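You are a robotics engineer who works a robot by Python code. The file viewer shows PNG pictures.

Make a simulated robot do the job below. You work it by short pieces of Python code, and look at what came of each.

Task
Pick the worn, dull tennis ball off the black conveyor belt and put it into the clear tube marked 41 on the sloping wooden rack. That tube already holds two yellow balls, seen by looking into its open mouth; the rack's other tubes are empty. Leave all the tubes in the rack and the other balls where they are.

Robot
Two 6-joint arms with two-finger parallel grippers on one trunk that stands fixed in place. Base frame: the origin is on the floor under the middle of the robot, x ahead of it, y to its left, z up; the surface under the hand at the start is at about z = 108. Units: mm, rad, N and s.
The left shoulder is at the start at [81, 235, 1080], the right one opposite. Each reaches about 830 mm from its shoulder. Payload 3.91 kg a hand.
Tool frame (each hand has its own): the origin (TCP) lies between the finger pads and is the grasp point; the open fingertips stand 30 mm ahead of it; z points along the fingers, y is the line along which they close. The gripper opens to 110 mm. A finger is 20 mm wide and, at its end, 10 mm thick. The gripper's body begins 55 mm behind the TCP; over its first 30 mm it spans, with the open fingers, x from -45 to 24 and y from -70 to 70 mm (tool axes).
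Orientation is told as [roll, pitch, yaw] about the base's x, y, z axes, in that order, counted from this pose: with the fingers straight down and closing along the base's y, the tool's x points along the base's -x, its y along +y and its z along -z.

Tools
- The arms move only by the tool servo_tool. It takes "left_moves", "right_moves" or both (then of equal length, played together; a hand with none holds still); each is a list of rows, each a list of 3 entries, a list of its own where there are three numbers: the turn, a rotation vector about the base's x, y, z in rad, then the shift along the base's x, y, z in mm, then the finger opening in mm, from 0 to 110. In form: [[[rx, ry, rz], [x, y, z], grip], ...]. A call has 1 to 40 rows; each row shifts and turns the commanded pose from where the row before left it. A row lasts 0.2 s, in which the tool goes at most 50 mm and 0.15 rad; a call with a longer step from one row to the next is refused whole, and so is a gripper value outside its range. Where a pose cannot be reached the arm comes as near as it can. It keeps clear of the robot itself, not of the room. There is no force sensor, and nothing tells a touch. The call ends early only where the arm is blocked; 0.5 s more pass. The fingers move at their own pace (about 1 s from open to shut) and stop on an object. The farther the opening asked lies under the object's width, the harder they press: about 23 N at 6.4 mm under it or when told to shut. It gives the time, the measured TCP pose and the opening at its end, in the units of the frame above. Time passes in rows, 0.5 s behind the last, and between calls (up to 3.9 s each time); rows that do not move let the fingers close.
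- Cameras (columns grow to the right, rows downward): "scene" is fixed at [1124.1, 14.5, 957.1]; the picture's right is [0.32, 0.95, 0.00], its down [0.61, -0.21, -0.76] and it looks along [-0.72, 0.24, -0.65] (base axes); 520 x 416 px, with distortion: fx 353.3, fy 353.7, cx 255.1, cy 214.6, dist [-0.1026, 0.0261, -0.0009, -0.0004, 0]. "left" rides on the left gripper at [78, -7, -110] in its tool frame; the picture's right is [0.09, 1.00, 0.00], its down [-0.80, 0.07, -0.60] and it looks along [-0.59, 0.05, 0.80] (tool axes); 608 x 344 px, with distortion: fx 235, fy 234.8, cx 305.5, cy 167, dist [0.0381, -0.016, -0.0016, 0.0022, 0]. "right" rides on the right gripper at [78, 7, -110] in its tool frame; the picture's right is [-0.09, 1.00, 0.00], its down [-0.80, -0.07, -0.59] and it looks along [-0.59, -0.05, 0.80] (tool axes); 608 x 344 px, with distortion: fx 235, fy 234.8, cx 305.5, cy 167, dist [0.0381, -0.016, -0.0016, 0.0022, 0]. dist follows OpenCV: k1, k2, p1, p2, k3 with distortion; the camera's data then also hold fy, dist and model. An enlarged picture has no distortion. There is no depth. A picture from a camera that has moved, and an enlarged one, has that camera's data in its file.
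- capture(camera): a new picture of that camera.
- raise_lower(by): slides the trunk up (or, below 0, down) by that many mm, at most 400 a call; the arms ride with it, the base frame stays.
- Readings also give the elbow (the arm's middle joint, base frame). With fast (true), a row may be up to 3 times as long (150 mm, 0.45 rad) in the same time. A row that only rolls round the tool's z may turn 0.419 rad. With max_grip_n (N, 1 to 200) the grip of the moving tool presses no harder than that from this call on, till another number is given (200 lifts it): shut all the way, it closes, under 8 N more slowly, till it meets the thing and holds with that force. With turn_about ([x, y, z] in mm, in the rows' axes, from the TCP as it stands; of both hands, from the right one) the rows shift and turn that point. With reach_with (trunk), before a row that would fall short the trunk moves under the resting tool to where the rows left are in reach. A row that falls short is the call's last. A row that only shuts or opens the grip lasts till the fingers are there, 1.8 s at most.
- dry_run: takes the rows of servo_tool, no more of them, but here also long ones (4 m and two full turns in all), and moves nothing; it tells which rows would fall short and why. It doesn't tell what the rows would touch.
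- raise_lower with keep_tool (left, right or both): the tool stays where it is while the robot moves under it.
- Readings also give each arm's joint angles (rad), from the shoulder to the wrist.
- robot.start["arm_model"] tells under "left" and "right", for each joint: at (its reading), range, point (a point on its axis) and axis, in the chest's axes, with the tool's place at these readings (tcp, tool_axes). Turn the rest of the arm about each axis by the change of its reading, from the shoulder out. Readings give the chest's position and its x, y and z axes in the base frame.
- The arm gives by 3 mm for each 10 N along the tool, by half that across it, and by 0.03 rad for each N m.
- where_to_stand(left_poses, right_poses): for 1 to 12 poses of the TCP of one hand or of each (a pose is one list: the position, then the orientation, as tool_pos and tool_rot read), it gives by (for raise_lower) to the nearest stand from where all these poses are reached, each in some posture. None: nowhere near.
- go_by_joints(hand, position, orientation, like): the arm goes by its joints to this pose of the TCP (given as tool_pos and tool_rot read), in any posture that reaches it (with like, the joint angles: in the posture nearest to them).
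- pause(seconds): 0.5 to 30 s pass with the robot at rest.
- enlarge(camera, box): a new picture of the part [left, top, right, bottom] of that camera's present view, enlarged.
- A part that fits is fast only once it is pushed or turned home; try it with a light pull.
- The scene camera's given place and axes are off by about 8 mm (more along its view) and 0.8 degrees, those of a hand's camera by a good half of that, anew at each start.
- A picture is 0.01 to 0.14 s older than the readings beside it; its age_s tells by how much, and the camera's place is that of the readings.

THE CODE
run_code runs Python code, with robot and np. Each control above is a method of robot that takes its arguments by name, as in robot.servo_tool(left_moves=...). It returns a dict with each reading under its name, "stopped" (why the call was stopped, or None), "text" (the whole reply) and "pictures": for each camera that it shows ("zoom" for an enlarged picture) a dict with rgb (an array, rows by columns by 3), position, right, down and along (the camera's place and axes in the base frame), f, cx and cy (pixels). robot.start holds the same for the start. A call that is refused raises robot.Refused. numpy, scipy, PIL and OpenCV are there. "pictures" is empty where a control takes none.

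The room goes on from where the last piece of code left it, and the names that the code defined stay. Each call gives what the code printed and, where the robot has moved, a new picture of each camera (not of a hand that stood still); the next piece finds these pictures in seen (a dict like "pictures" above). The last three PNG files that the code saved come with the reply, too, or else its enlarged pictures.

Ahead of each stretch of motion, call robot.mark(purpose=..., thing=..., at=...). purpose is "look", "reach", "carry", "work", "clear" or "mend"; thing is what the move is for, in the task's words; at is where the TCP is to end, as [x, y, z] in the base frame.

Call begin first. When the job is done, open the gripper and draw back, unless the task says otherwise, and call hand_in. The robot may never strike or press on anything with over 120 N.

Request:
begin()

```text
The code runs in /workdir/runs/start0.
clock: 0.0
left_tool_pos: [404.8, 444.8, 664.8]
left_tool_rot: [-0.002, 0.001, 0.001]
left_finger_gap: 110.0
left_joint angles: [0.042, 0.724, 0.0, 1.747, 0.735, -1.738, 0.127]
left_elbow: [112.4, 467.3, 820.8]
right_tool_pos: [597.2, 56.4, 657.6]
right_tool_rot: [-0.003, 0.002, 0.0]
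right_finger_gap: 109.9
right_joint angles: [0.939, -0.344, 0.0, 0.59, -0.117, -1.494, 0.482]
right_elbow: [340.4, -82.4, 886.1]
trunk travel left (down, up): [-575.0, 365.0]
chest position: [3.6, 2.5, 1083.5]
chest axes: [[1.0, -0.0002, -0.0038], [0.0002, 1.0, -0.0024], [0.0038, 0.0024, 1.0]]
at 0 s; pictures: scene, right, left
```

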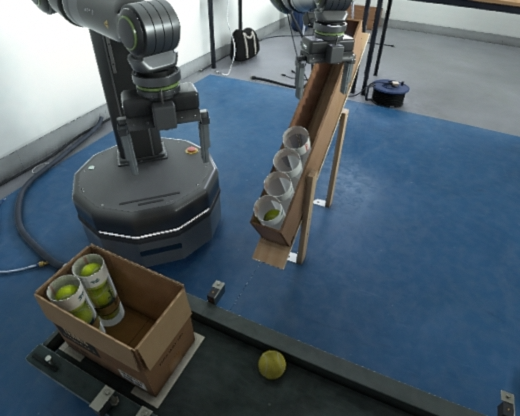

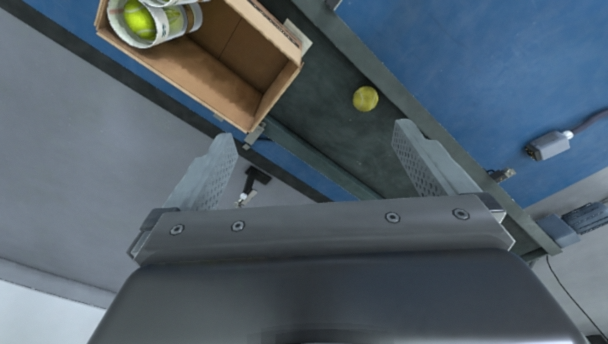

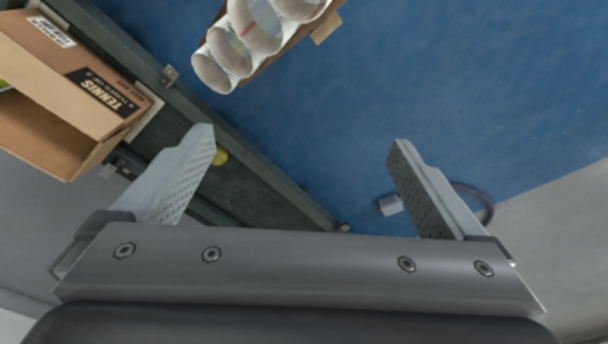

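```python
import json
from PIL import Image
print(robot.start.keys())
for k,v in robot.start['pictures'].items():
    print(k,{a:(b if a!='rgb' else b.shape) for a,b in v.items()})
print(robot.start['arm_model'])
z=robot.enlarge(camera='scene',box=[230,110,350,270])
print(z.keys())
Image.fromarray(z['pictures']['zoom']['rgb']).save('a.png')
print({a:(b if a!='rgb' else b.shape) for a,b in z['pictures']['zoom'].items()})
z1=robot.enlarge(camera='scene',box=[200,0,400,160])
Image.fromarray(z1['pictures']['zoom']['rgb']).save('b.png')
z2=robot.enlarge(camera='left',box=[170,0,370,113])
Image.fromarray(z2['pictures']['zoom']['rgb']).save('c.png')
```

```text
dict_keys(['stopped', 'text', 'clock', 'left_tool_pos', 'left_tool_rot', 'left_finger_gap', 'left_joint angles', 'left_elbow', 'right_tool_pos', 'right_tool_rot', 'right_finger_gap', 'right_joint angles', 'right_elbow', 'trunk travel left (down, up)', 'chest position', 'chest axes', 'pictures', 'arm_model'])
scene {'position': array([1124.1,   14.5,  957.1]), 'right': array([0.3178, 0.9481, 0.    ]), 'down': array([ 0.6119, -0.2051, -0.7639]), 'along': array([-0.7243,  0.2428, -0.6454]), 'f': 353.3, 'cx': 255.1, 'cy': 214.6, 'fy': 353.7, 'dist': array([-0.1026,  0.0261, -0.0009, -0.0004,  0.    ]), 'model': 'radial', 'age_s': 0.044, 'rgb': (416, 520, 3)}
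right {'position': array([519.8,  61. , 768.6]), 'right': array([ 0.0882,  0.9961, -0.0012]), 'down': array([ 0.8021, -0.0703,  0.5931]), 'along': array([ 0.5906, -0.0532, -0.8052]), 'f': 235.0, 'cx': 305.5, 'cy': 167.0, 'fy': 234.8, 'dist': array([ 0.0381, -0.016 , -0.0016,  0.0022,  0.    ]), 'model': 'radial', 'age_s': 0.033, 'rgb': (344, 608, 3)}
left {'position': array([325.4, 439.4, 774.4]), 'right': array([-0.0864,  0.9963, -0.0012]), 'down': array([0.8008, 0.0703, 0.5948]), 'along': array([ 0.5927,  0.0504, -0.8039]), 'f': 235.0, 'cx': 305.5, 'cy': 167.0, 'fy': 234.8, 'dist': array([ 0.0381, -0.016 , -0.0016,  0.0022,  0.    ]), 'model': 'radial', 'age_s': 0.031, 'rgb': (344, 608, 3)}
{'left': {'at': [0.04102, 0.72361, 0.0, 1.74638, 0.73461, -1.73887, 0.12741], 'range': [[-1.15192, 2.96706], [-0.40143, 2.56563], [0.0, 0.0], [0.03491, 2.51327], [-2.86234, 2.86234], [-2.00713, 2.00713], [-3.00197, 3.00197]], 'point': [[75.9, 162.5, -3.1], [76.6, 232.5, -3.0], [80.8, 302.1, -81.4], [110.4, 464.6, -263.5], [205.3, 465.9, -262.0], [397.9, 441.0, -227.8], [398.3, 441.2, -282.8]], 'axis': [[0.0009, -0.9683, -0.2497], [0.999, -0.0103, 0.0436], [0.0, 0.0, 0.0], [0.0213, -0.7479, -0.6635], [-0.9768, 0.1261, -0.1734], [-0.1272, -0.9919, -0.0044], [-0.0067, -0.0036, 1.0]], 'slides': [False, False, False, False, False, False, False], 'tcp': [399.2, 441.7, -417.8], 'tool_axes': [[-1.0, 0.0003, -0.0067], [0.0002, 1.0, 0.0036], [0.0067, 0.0036, -1.0]]}, 'right': {'at': [0.93916, -0.3447, 0.0, 0.59062, -0.11606, -1.49435, 0.48171], 'range': [[-1.15192, 2.96706], [-0.40143, 2.56563], [0.0, 0.0], [0.03491, 2.51327], [-2.86234, 2.86234], [-2.00713, 2.00713], [-3.00197, 3.00197]], 'point': [[75.9, -167.5, -3.9], [89.9, -235.8, 2.8], [160.3, -191.4, -61.1], [336.4, -83.7, -194.6], [416.2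, -39.4, -220.8], [590.6, 51.6, -234.4], [590.9, 51.8, -289.4]], 'axis': [[-0.0009, -0.9695, 0.2451], [-0.5875, -0.1978, -0.7847], [0.0, 0.0, 0.0], [0.4526, -0.8842, -0.1159], [0.8844, 0.4617, -0.0688], [0.4628, -0.8865, -0.0004], [0.0065, 0.0038, -1.0]], 'slides': [False, False, False, False, False, False, False], 'tcp': [591.8, 52.3, -424.4], 'tool_axes': [[-1.0, 0.0006, -0.0065], [0.0006, 1.0, 0.0038], [0.0065, 0.0038, -1.0]]}}
dict_keys(['stopped', 'text', '2.58 times; it has an f, cx and cy of its own', 'pictures'])
{'position': array([1124.1,   14.5,  957.1]), 'right': array([0.3178, 0.9481, 0.    ]), 'down': array([ 0.6119, -0.2051, -0.7639]), 'along': array([-0.7243,  0.2428, -0.6454]), 'f': 909.8, 'cx': 168.3, 'cy': 273.1, 'age_s': 0.044, 'rgb': (417, 520, 3)}
at 0 s; pictures: a.png, b.png, c.png
```

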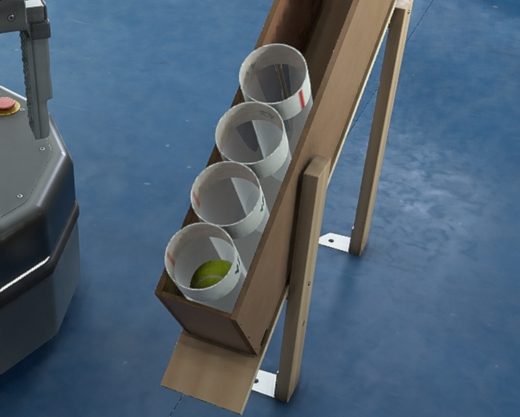

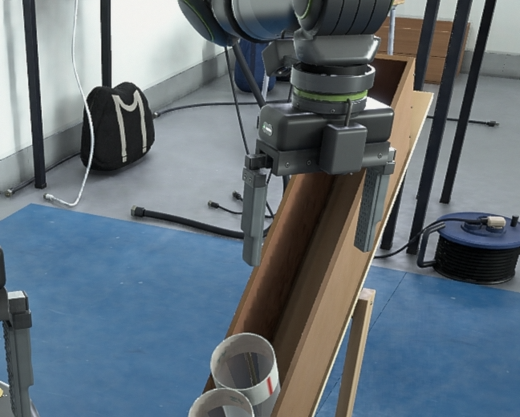

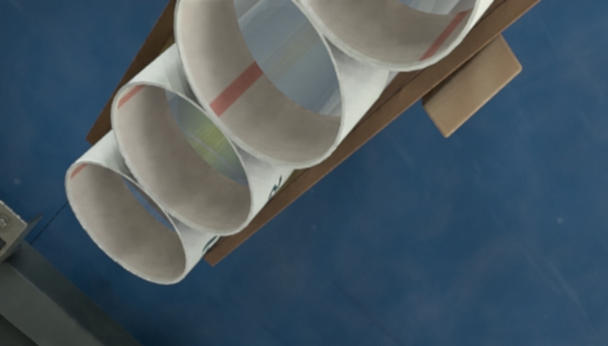

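```python
Z={}
def zoom(cam,box,name):
    z=robot.enlarge(camera=cam,box=box)
    p=z['pictures']['zoom']; Z[name]=p
    Image.fromarray(p['rgb']).save(name+'.png')
    print(name,{a:(b if a!='rgb' else b.shape) for a,b in p.items() if a in('f','cx','cy','rgb')})
    return p
zoom('scene',[240,180,310,236],'s_tube')
zoom('scene',[232,333,312,397],'s_ball')
zoom('right',[320,70,420,127],'r_ball')
```

```text
s_tube {'f': 2616.3, 'cx': 112.2, 'cy': 257.7, 'rgb': (417, 520, 3)}
s_ball {'f': 2160.2, 'cx': 153.0, 'cy': -732.7, 'rgb': (417, 520, 3)}
r_ball {'f': 1427.8, 'cx': -83.2, 'cy': 585.2, 'rgb': (346, 608, 3)}
at 0 s; pictures: s_tube.png, s_ball.png, r_ball.png
```

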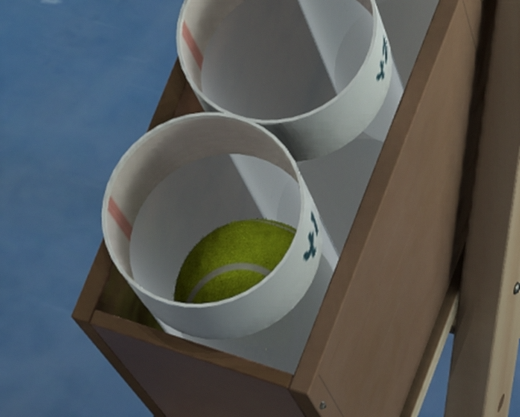

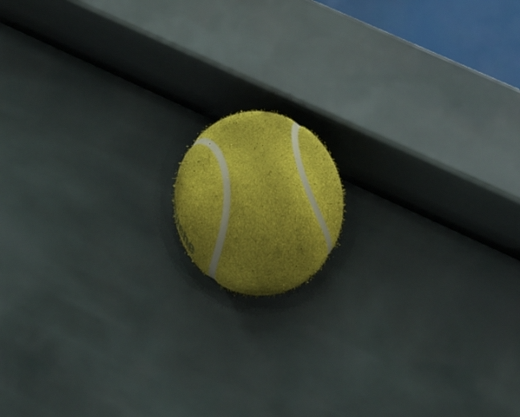

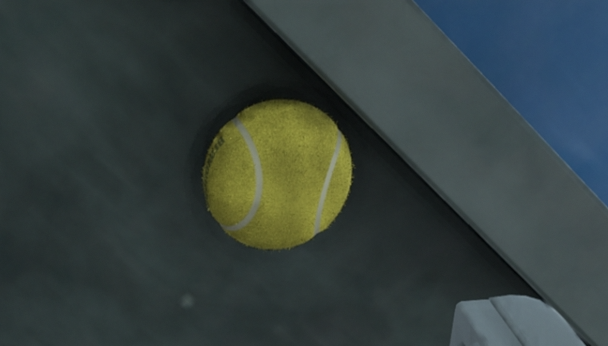

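```python
import cv2
from scipy.optimize import least_squares
def ray(p,u,v):
    if 'dist' in p and p.get('dist') is not None:
        K=np.array([[p['f'],0,p['cx']],[0,p.get('fy',p['f']),p['cy']],[0,0,1]])
        x,y=cv2.undistortPoints(np.array([[[u,v]]],float),K,np.array(p['dist'],float))[0,0]
    else:
        x=(u-p['cx'])/p['f'];y=(v-p['cy'])/p['f']
    d=np.array(p['along'])+x*np.array(p['right'])+y*np.array(p['down'])
    return np.array(p['position'],float),d/np.linalg.norm(d)
def proj(p,X):
    X=np.atleast_2d(X)-p['position']
    c=np.stack([X@p['right'],X@p['down'],X@p['along']],1)
    if 'dist' in p and p.get('dist') is not None:
        K=np.array([[p['f'],0,p['cx']],[0,p.get('fy',p['f']),p['cy']],[0,0,1]])
        return cv2.projectPoints(c,np.zeros(3),np.zeros(3),K,np.array(p['dist'],float))[0][:,0]
    return np.stack([p['cx']+p['f']*c[:,0]/c[:,2],p['cy']+p['f']*c[:,1]/c[:,2]],1)
def tri(rs):
    A=np.zeros((3,3));b=np.zeros(3)
    for o,d in rs:
        M=np.eye(3)-np.outer(d,d);A+=M;b+=M@o
    X=np.linalg.solve(A,b)
    return X,[np.linalg.norm(np.cross(X-o,d)) for o,d in rs]
def ballfit(p,dbg=None):
    rgb=p['rgb'].astype(float)
    m=((rgb[...,0]+rgb[...,1])/2-rgb[...,2]>22)&(rgb[...,1]>rgb[...,0]*0.85)
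    m=cv2.morphologyEx(m.astype(np.uint8),cv2.MORPH_CLOSE,np.ones((13,13),np.uint8))
    cs,_=cv2.findContours(m,cv2.RETR_EXTERNAL,cv2.CHAIN_APPROX_NONE)
    c=max(cs,key=cv2.contourArea)[:,0]
    D=np.array([ray(p,*q)[1] for q in c])
    w=np.linalg.lstsq(D,np.ones(len(D)),rcond=None)[0]
    for i in range(3):
        r=D@w-1; k=np.abs(r)<2*r.std()
        w=np.linalg.lstsq(D[k],np.ones(k.sum()),rcond=None)[0]
    ang=np.arccos(1/np.linalg.norm(w)); d=w/np.linalg.norm(w)
    return np.array(p['position']),d,ang
a=ballfit(Z['s_ball']);b=ballfit(Z['r_ball'])
X,e=tri([a[:2],b[:2]]);print(X,e)
for q in(a,b):print(np.linalg.norm(X-q[0])*np.sin(q[2])*2, q[0]+q[1]*33.5/np.sin(q[2]))
r=robot.pause(seconds=1.0);print(r['text'])
zoom('scene',[232,333,312,397],'s_ball2')
a2=ballfit(Z['s_ball2']);print(a,a2)
```

```text
[758.72658607 188.0872112  157.5559408 ] [np.float64(9.191238497048888), np.float64(9.191238497048897)]
64.6548764653423 [745.65196665 185.08273593 126.50950012]
62.84954266414549 [774.32530635 206.07063684 119.20206351]
clock: 1.0
left_tool_pos: [404.7, 444.6, 665.2]
left_tool_rot: [-0.002, 0.001, 0.001]
left_finger_gap: 110.0
left_joint angles: [0.042, 0.724, 0.0, 1.747, 0.737, -1.74, 0.127]
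left_elbow: [115.2, 467.2, 818.4]
right_tool_pos: [597.3, 56.7, 657.7]
right_tool_rot: [-0.003, 0.002, -0.002]
right_finger_gap: 109.9
right_joint angles: [0.942, -0.344, 0.0, 0.586, -0.115, -1.494, 0.483]
right_elbow: [341.0, -79.7, 890.5]
trunk travel left (down, up): [-575.0, 365.0]
chest position: [3.6, 2.5, 1083.5]
chest axes: [[1.0, 0.0, -0.0038], [0.0, 1.0, -0.0024], [0.0038, 0.0024, 1.0]]
s_ball2 {'f': 2160.2, 'cx': 153.0, 'cy': -732.7, 'rgb': (417, 520, 3)}
(array([1124.1,   14.5,  957.1]), array([-0.40756957,  0.18370906, -0.89450435]), np.float64(0.03608565246585545)) (array([1124.1,   14.5,  957.1]), array([-0.40756603,  0.18370924, -0.89450592]), np.float64(0.03608736968625096))
at 1 s; pictures: scene, s_ball2.png
```

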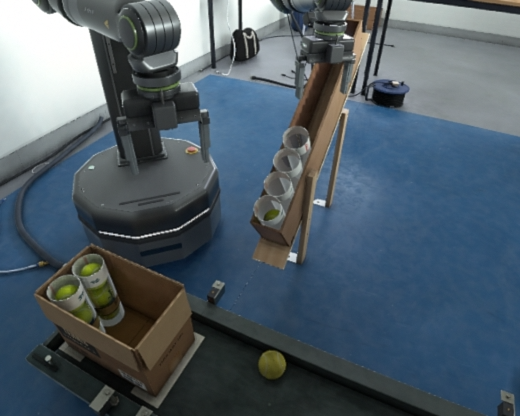

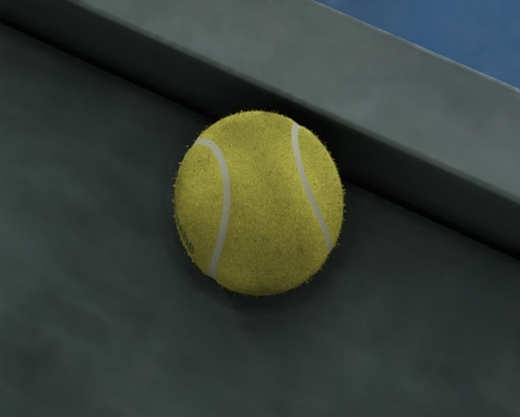

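```python
def up(name,k=2,grid=50):
    im=cv2.resize(Z[name]['rgb'],None,fx=k,fy=k,interpolation=cv2.INTER_CUBIC)
    Image.fromarray(im).save(name+'_u.png')
zoom('left',[180,35,281,92],'l_t1')
zoom('scene',[235,165,322,234],'s_t12')
zoom('scene',[255,120,342,189],'s_t34')
zoom('left',[190,0,340,85],'l_all')
up('l_t1');up('s_t12');up('s_t34')
```

```text
l_t1 {'f': 1428.8, 'cx': 756.0, 'cy': 794.6, 'rgb': (346, 608, 3)}
s_t12 {'f': 2101.1, 'cx': 119.9, 'cy': 298.7, 'rgb': (417, 520, 3)}
s_t34 {'f': 2084.0, 'cx': 0.5, 'cy': 566.1, 'rgb': (417, 520, 3)}
l_all {'f': 960.8, 'cx': 468.1, 'cy': 674.1, 'rgb': (346, 608, 3)}
at 1 s; pictures: l_t1_u.png, s_t12_u.png, s_t34_u.png
```

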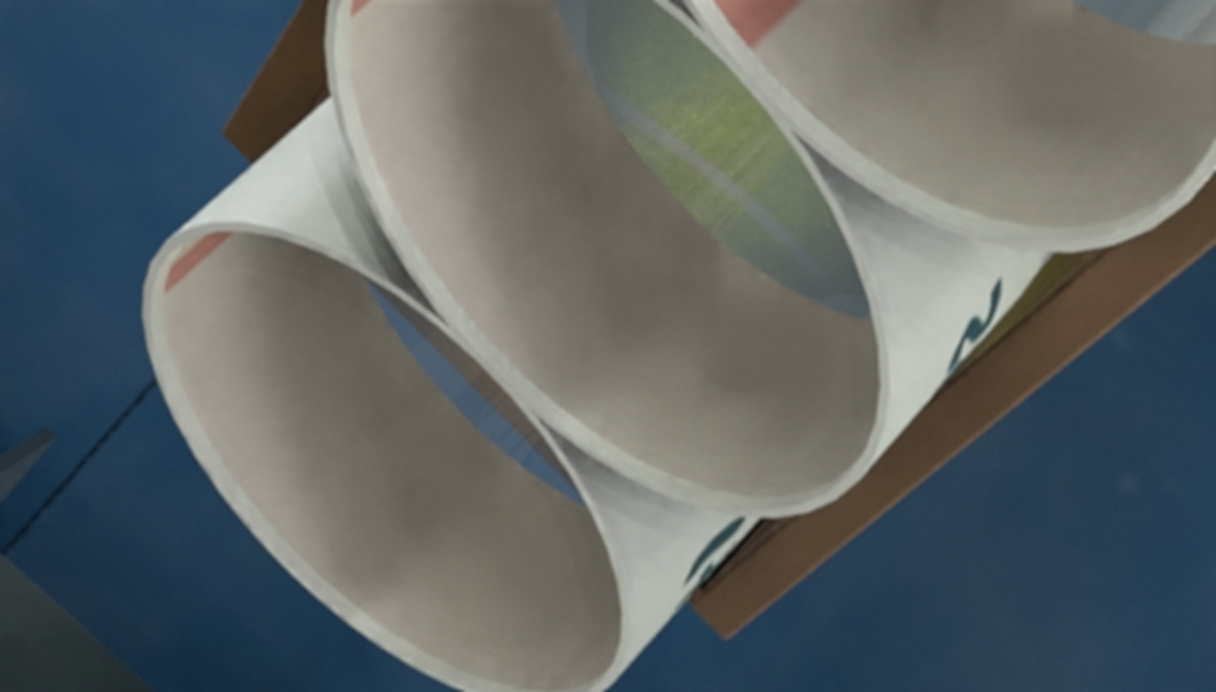

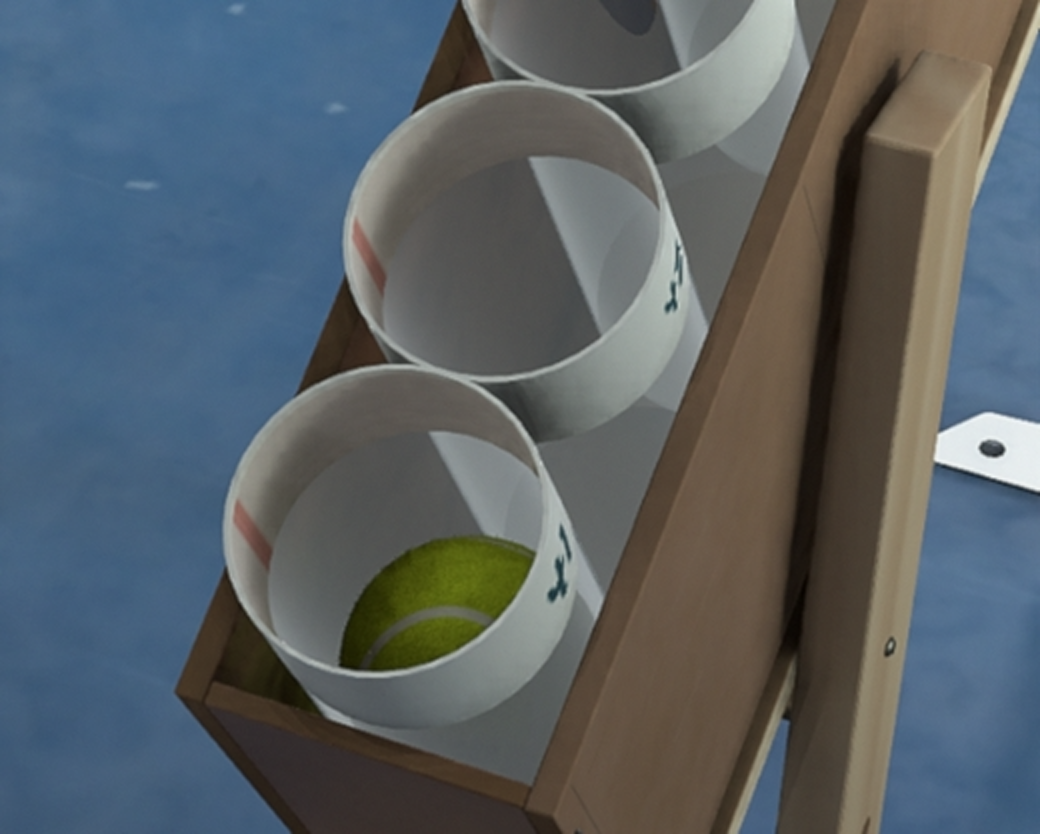

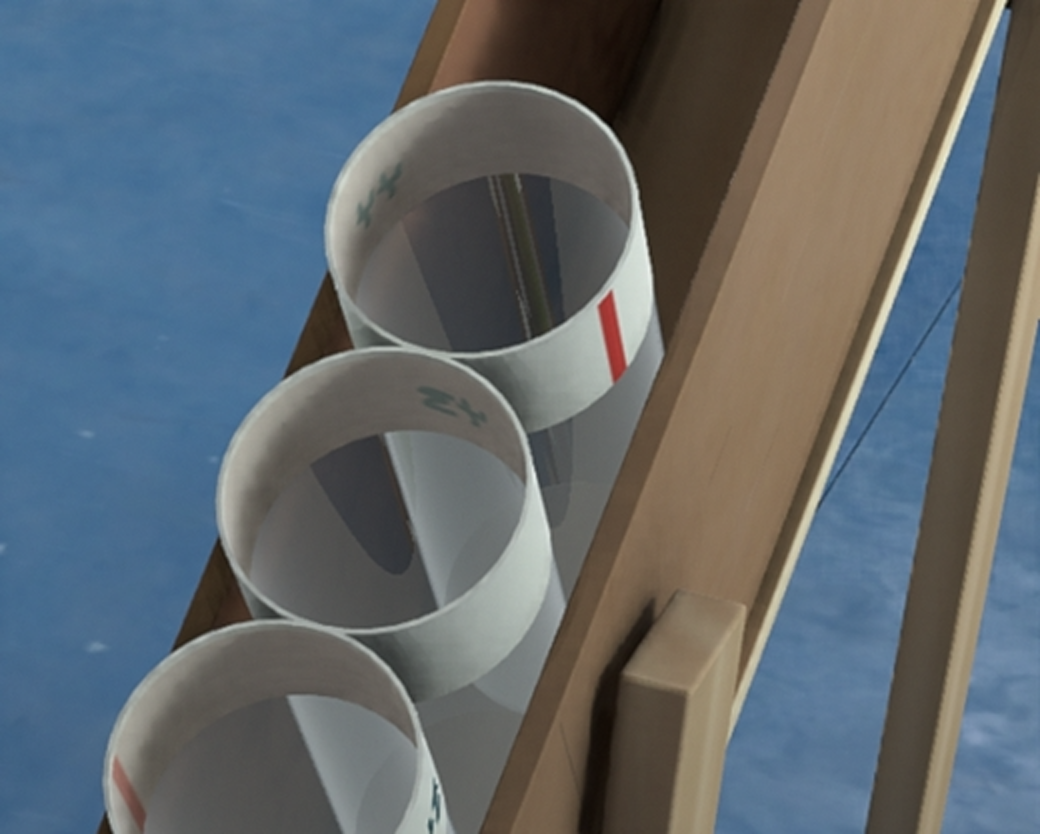

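```python
def h(pts): return (np.array(pts,float)+0.5)/2-0.5
rim={
('s_t12',0):h([(226,530),(240,470),(290,405),(350,372),(400,366),(450,375),(500,405),(535,455),(545,510),(535,570),(500,622),(450,657),(390,674),(330,668),(275,640),(240,590)]),
('s_t12',1):h([(346,240),(360,185),(410,120),(470,88),(520,82),(580,95),(630,130),(660,185),(663,240),(645,290),(605,338),(550,368),(490,379),(430,368),(380,330),(353,285)]),
('s_t34',2):h([(219,500),(235,440),(285,382),(350,351),(400,348),(460,365),(510,408),(529,470),(520,525),(485,578),(430,618),(370,632),(310,625),(255,592),(228,548)]),
('s_t34',3):h([(328,240),(345,175),(395,117),(455,88),(510,82),(570,100),(618,145),(637,205),(626,260),(590,305),(535,342),(475,356),(415,348),(365,320),(338,280)]),
('l_t1',0):h([(152,300),(165,255),(215,227),(280,238),(360,275),(440,325),(520,405),(580,490),(612,570),(620,640),(595,688),(430,668),(350,620),(270,545),(200,450),(165,370)]),
('l_t1',1):h([(338,40),(350,130),(395,240),(460,335),(540,410),(640,475),(740,505),(810,500),(865,462),(884,390),(872,290),(835,205),(790,135),(720,55)]),
}
def nrm(az,t): return np.array([np.sin(t)*np.cos(az),np.sin(t)*np.sin(az),np.cos(t)])
def circ(c,n,r,N=360):
    a=np.cross(n,[0,0,1.]);a/=np.linalg.norm(a);b=np.cross(n,a)
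    t=np.linspace(0,2*np.pi,N,endpoint=False)
    return c+r*(np.outer(np.cos(t),a)+np.outer(np.sin(t),b))
def cres(p,pts,c,n,r):
    P=proj(p,circ(c,n,r,360));Q=np.roll(P,-1,0);out=[]
    cen=P.mean(0)
    for q in pts:
        i=np.argmin(np.linalg.norm((P+Q)/2-q,axis=1));t=Q[i]-P[i];t/=np.linalg.norm(t)
        out.append(t[0]*(q-P[i])[1]-t[1]*(q-P[i])[0])
    return np.array(out)
def fit(keys,x0,fixr=None):
    def f(x):
        n=nrm(x[3],x[4]);r=fixr or x[5]
        return np.concatenate([cres(Z[k[0]],rim[k],x[:3]+k[1]*x[6:9],n,r) for k in keys]+[[(x[5]-r)]])
    s=least_squares(f,x0,loss='soft_l1');return s.x,np.sqrt(np.mean(s.fun**2))
c0,e=tri([ray(Z['s_t12'],*rim[('s_t12',0)].mean(0)),ray(Z['l_t1'],*rim[('l_t1',0)].mean(0))])
c1,e1=tri([ray(Z['s_t12'],*rim[('s_t12',1)].mean(0)),ray(Z['l_t1'],*rim[('l_t1',1)].mean(0))])
print(c0,e,c1,e1)
np.set_printoptions(precision=3,suppress=True)
x0=np.r_[c0,-0.7,0.5,38,c1-c0]
for ks,fr in [(list(rim),None),([k for k in rim if k[0][0]=='s'],38),([k for k in rim if k[0][0]=='l'],38)]:
    x,e=fit(ks,x0,fr);print(x,e,nrm(x[3],x[4]),np.linalg.norm(x[6:9]),x[6:9]@nrm(x[3],x[4]))
```

```text
[443.8109512  284.33208373 360.84314465] [np.float64(5.987303993765743), np.float64(5.987303993765582)] [408.30223022 331.0795383  403.8816078 ] [np.float64(12.725335723084358), np.float64(12.725335723084482)]
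[450.645 291.837 363.19   -0.809   0.586  37.372 -48.917  39.348  39.116] 15.232488955165937 [ 0.382 -0.4    0.833] 73.96757626226702 -1.8257546200805133
[415.21  287.824 339.93    2.371  -0.595  38.    -45.089  44.793  42.144] 0.5212189099376675 [ 0.402 -0.39   0.828] 76.26027177678127 -0.692290173107547
[454.903 287.572 350.068  -0.781   0.583  38.    -45.201  47.309  43.889] 1.0313551770074496 [ 0.391 -0.388  0.835] 78.7878276595742 0.6354713932665536
at 1 s; pictures: none, as the robot has not moved
```

```python
zoom('scene',[110,85,230,181],'s_rf')
zoom('scene',[280,15,380,115],'s_lf')
zoom('scene',[20,225,240,416],'s_box')
up('s_rf');up('s_lf');up('s_box')
```

```text
s_rf {'f': 1478.1, 'cx': 624.9, 'cy': 557.6, 'rgb': (417, 520, 3)}
s_lf {'f': 1366.5, 'cx': -41.2, 'cy': 805.0, 'rgb': (417, 520, 3)}
s_box {'f': 713.8, 'cx': 530.7, 'cy': -21.1, 'rgb': (417, 520, 3)}
at 1 s; pictures: s_rf_u.png, s_lf_u.png, s_box_u.png
```

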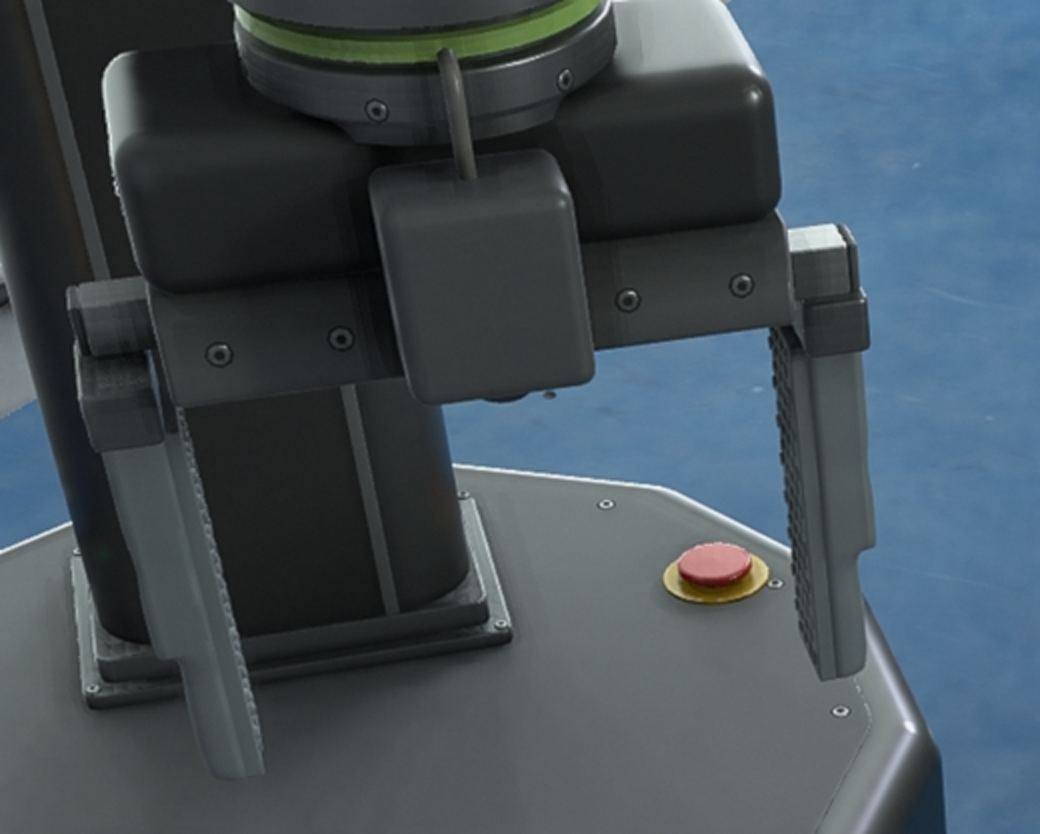

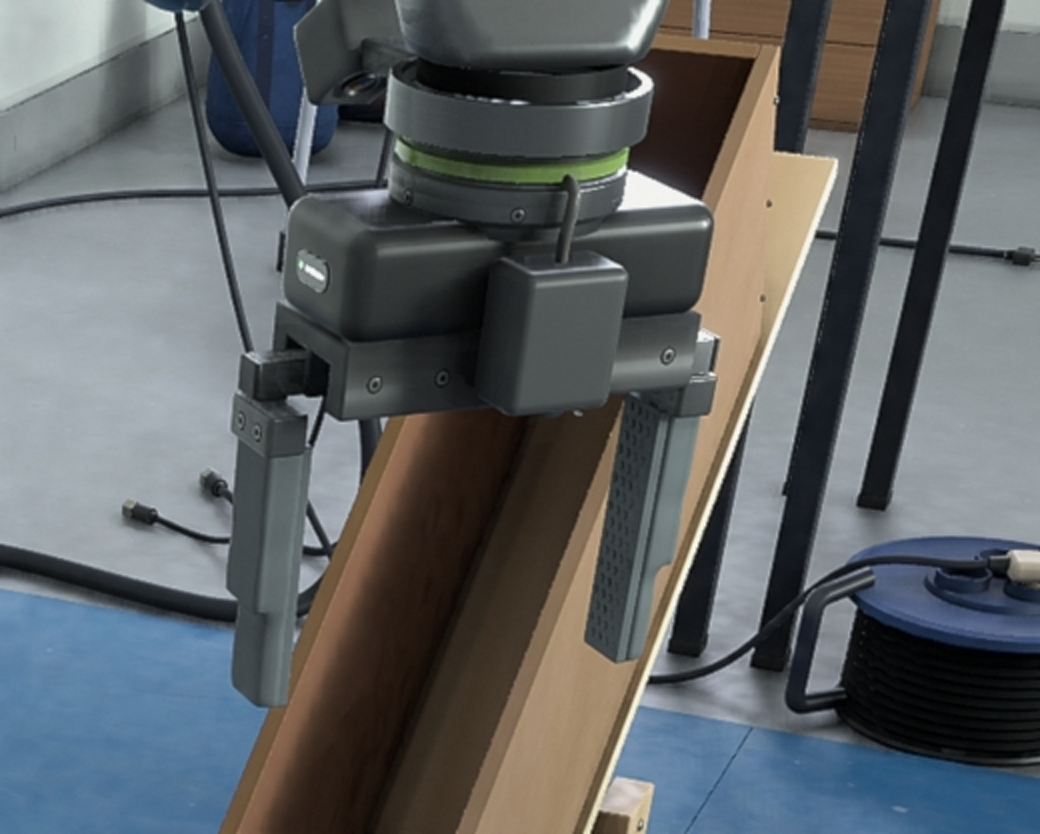

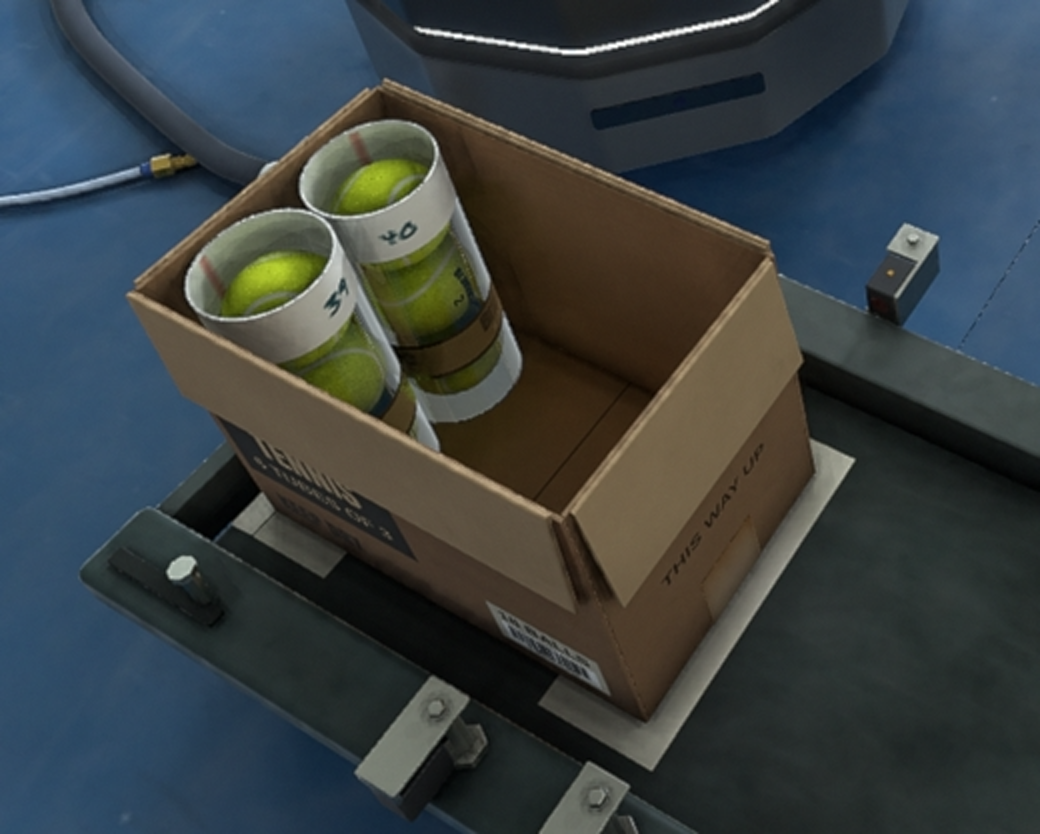

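```python
zoom('left',[0,0,260,200],'l_box')
zoom('right',[80,0,380,170],'r_box')
zoom('scene',[230,0,400,280],'s_rack')
up('l_box');up('r_box');up('s_rack',3)
```

```text
l_box {'f': 407.9, 'cx': 550.1, 'cy': 287.7, 'rgb': (346, 608, 3)}
r_box {'f': 482.3, 'cx': 455.9, 'cy': 337.7, 'rgb': (346, 608, 3)}
s_rack {'f': 504.0, 'cx': 169.5, 'cy': 321.9, 'rgb': (417, 520, 3)}
at 1 s; pictures: l_box_u.png, r_box_u.png, s_rack_u.png
```

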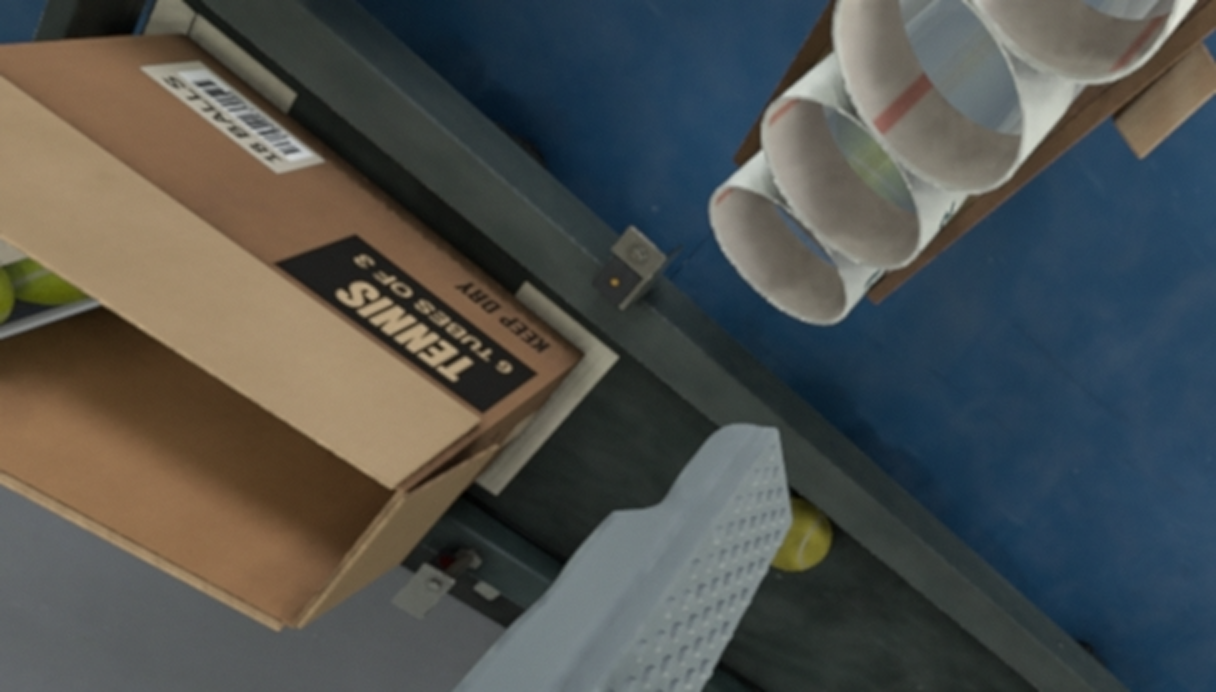

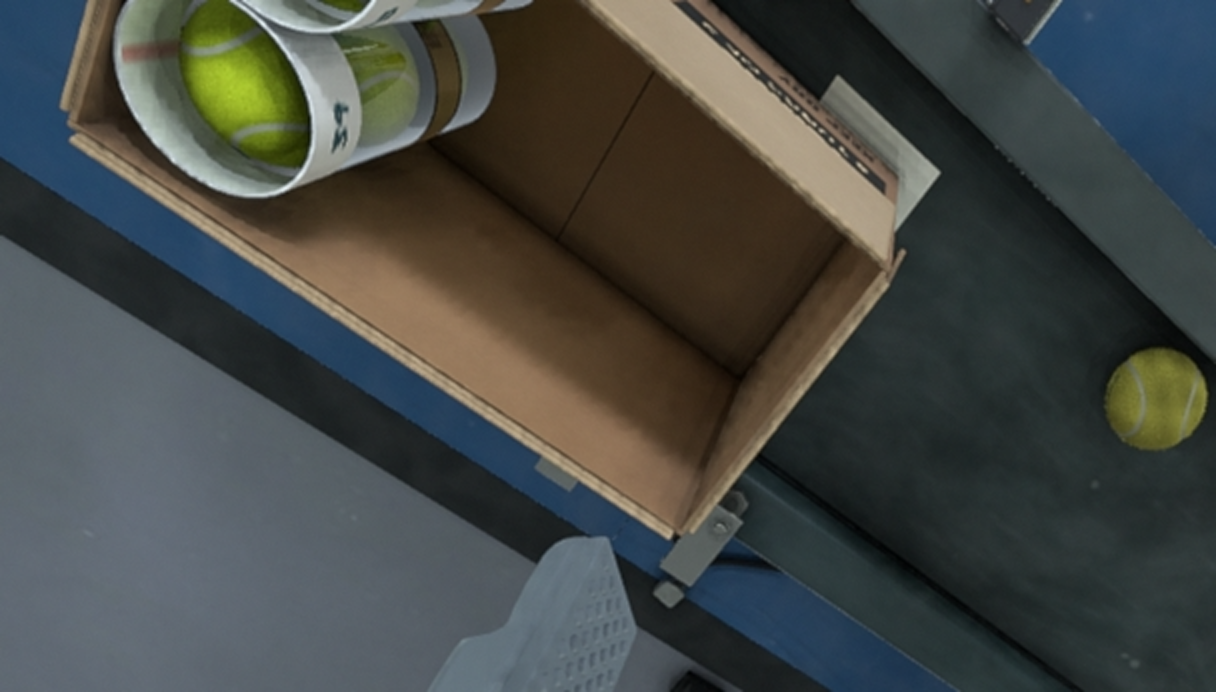

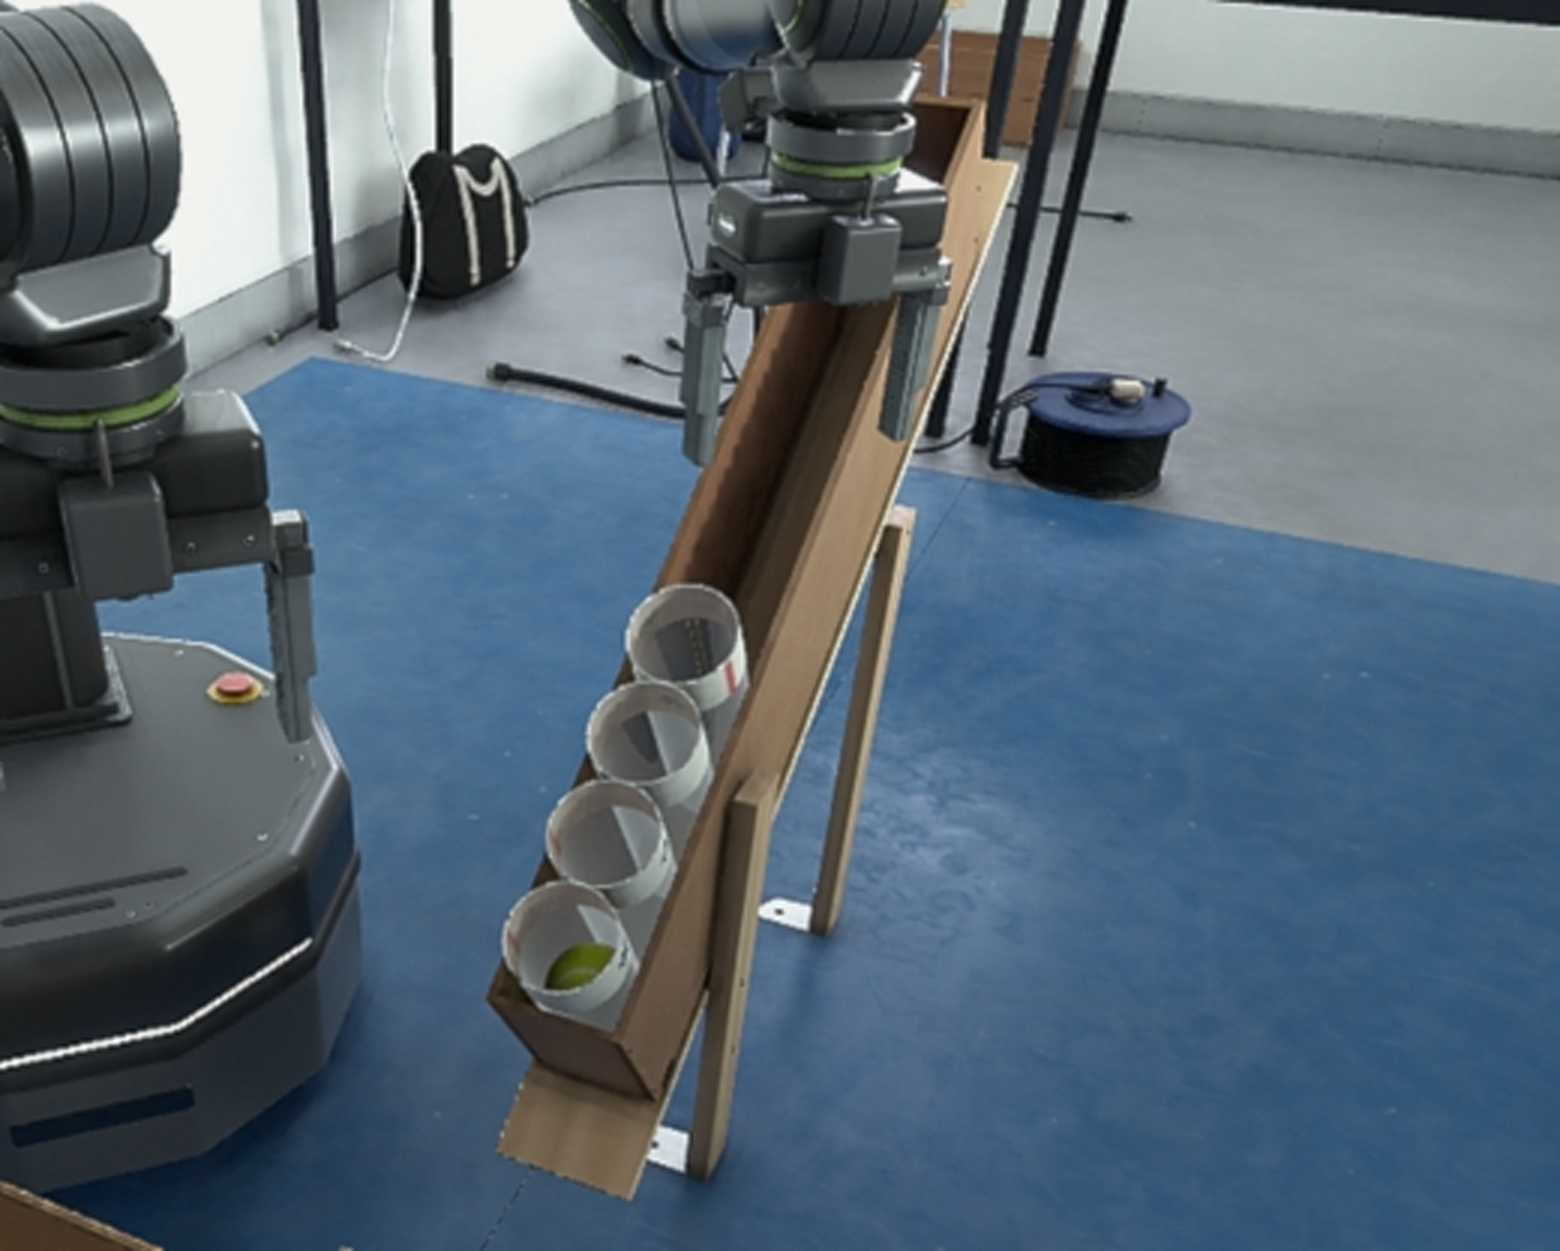

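```python
zoom('left',[90,100,520,300],'l_f')
zoom('right',[140,90,500,260],'r_f')
up('l_f',2);up('r_f',2)
```

```text
l_f {'f': 338.9, 'cx': 306.4, 'cy': 125.6, 'rgb': (346, 608, 3)}
r_f {'f': 403.7, 'cx': 281.4, 'cy': 158.9, 'rgb': (346, 608, 3)}
at 1 s; pictures: r_f.png, l_f_u.png, r_f_u.png
```

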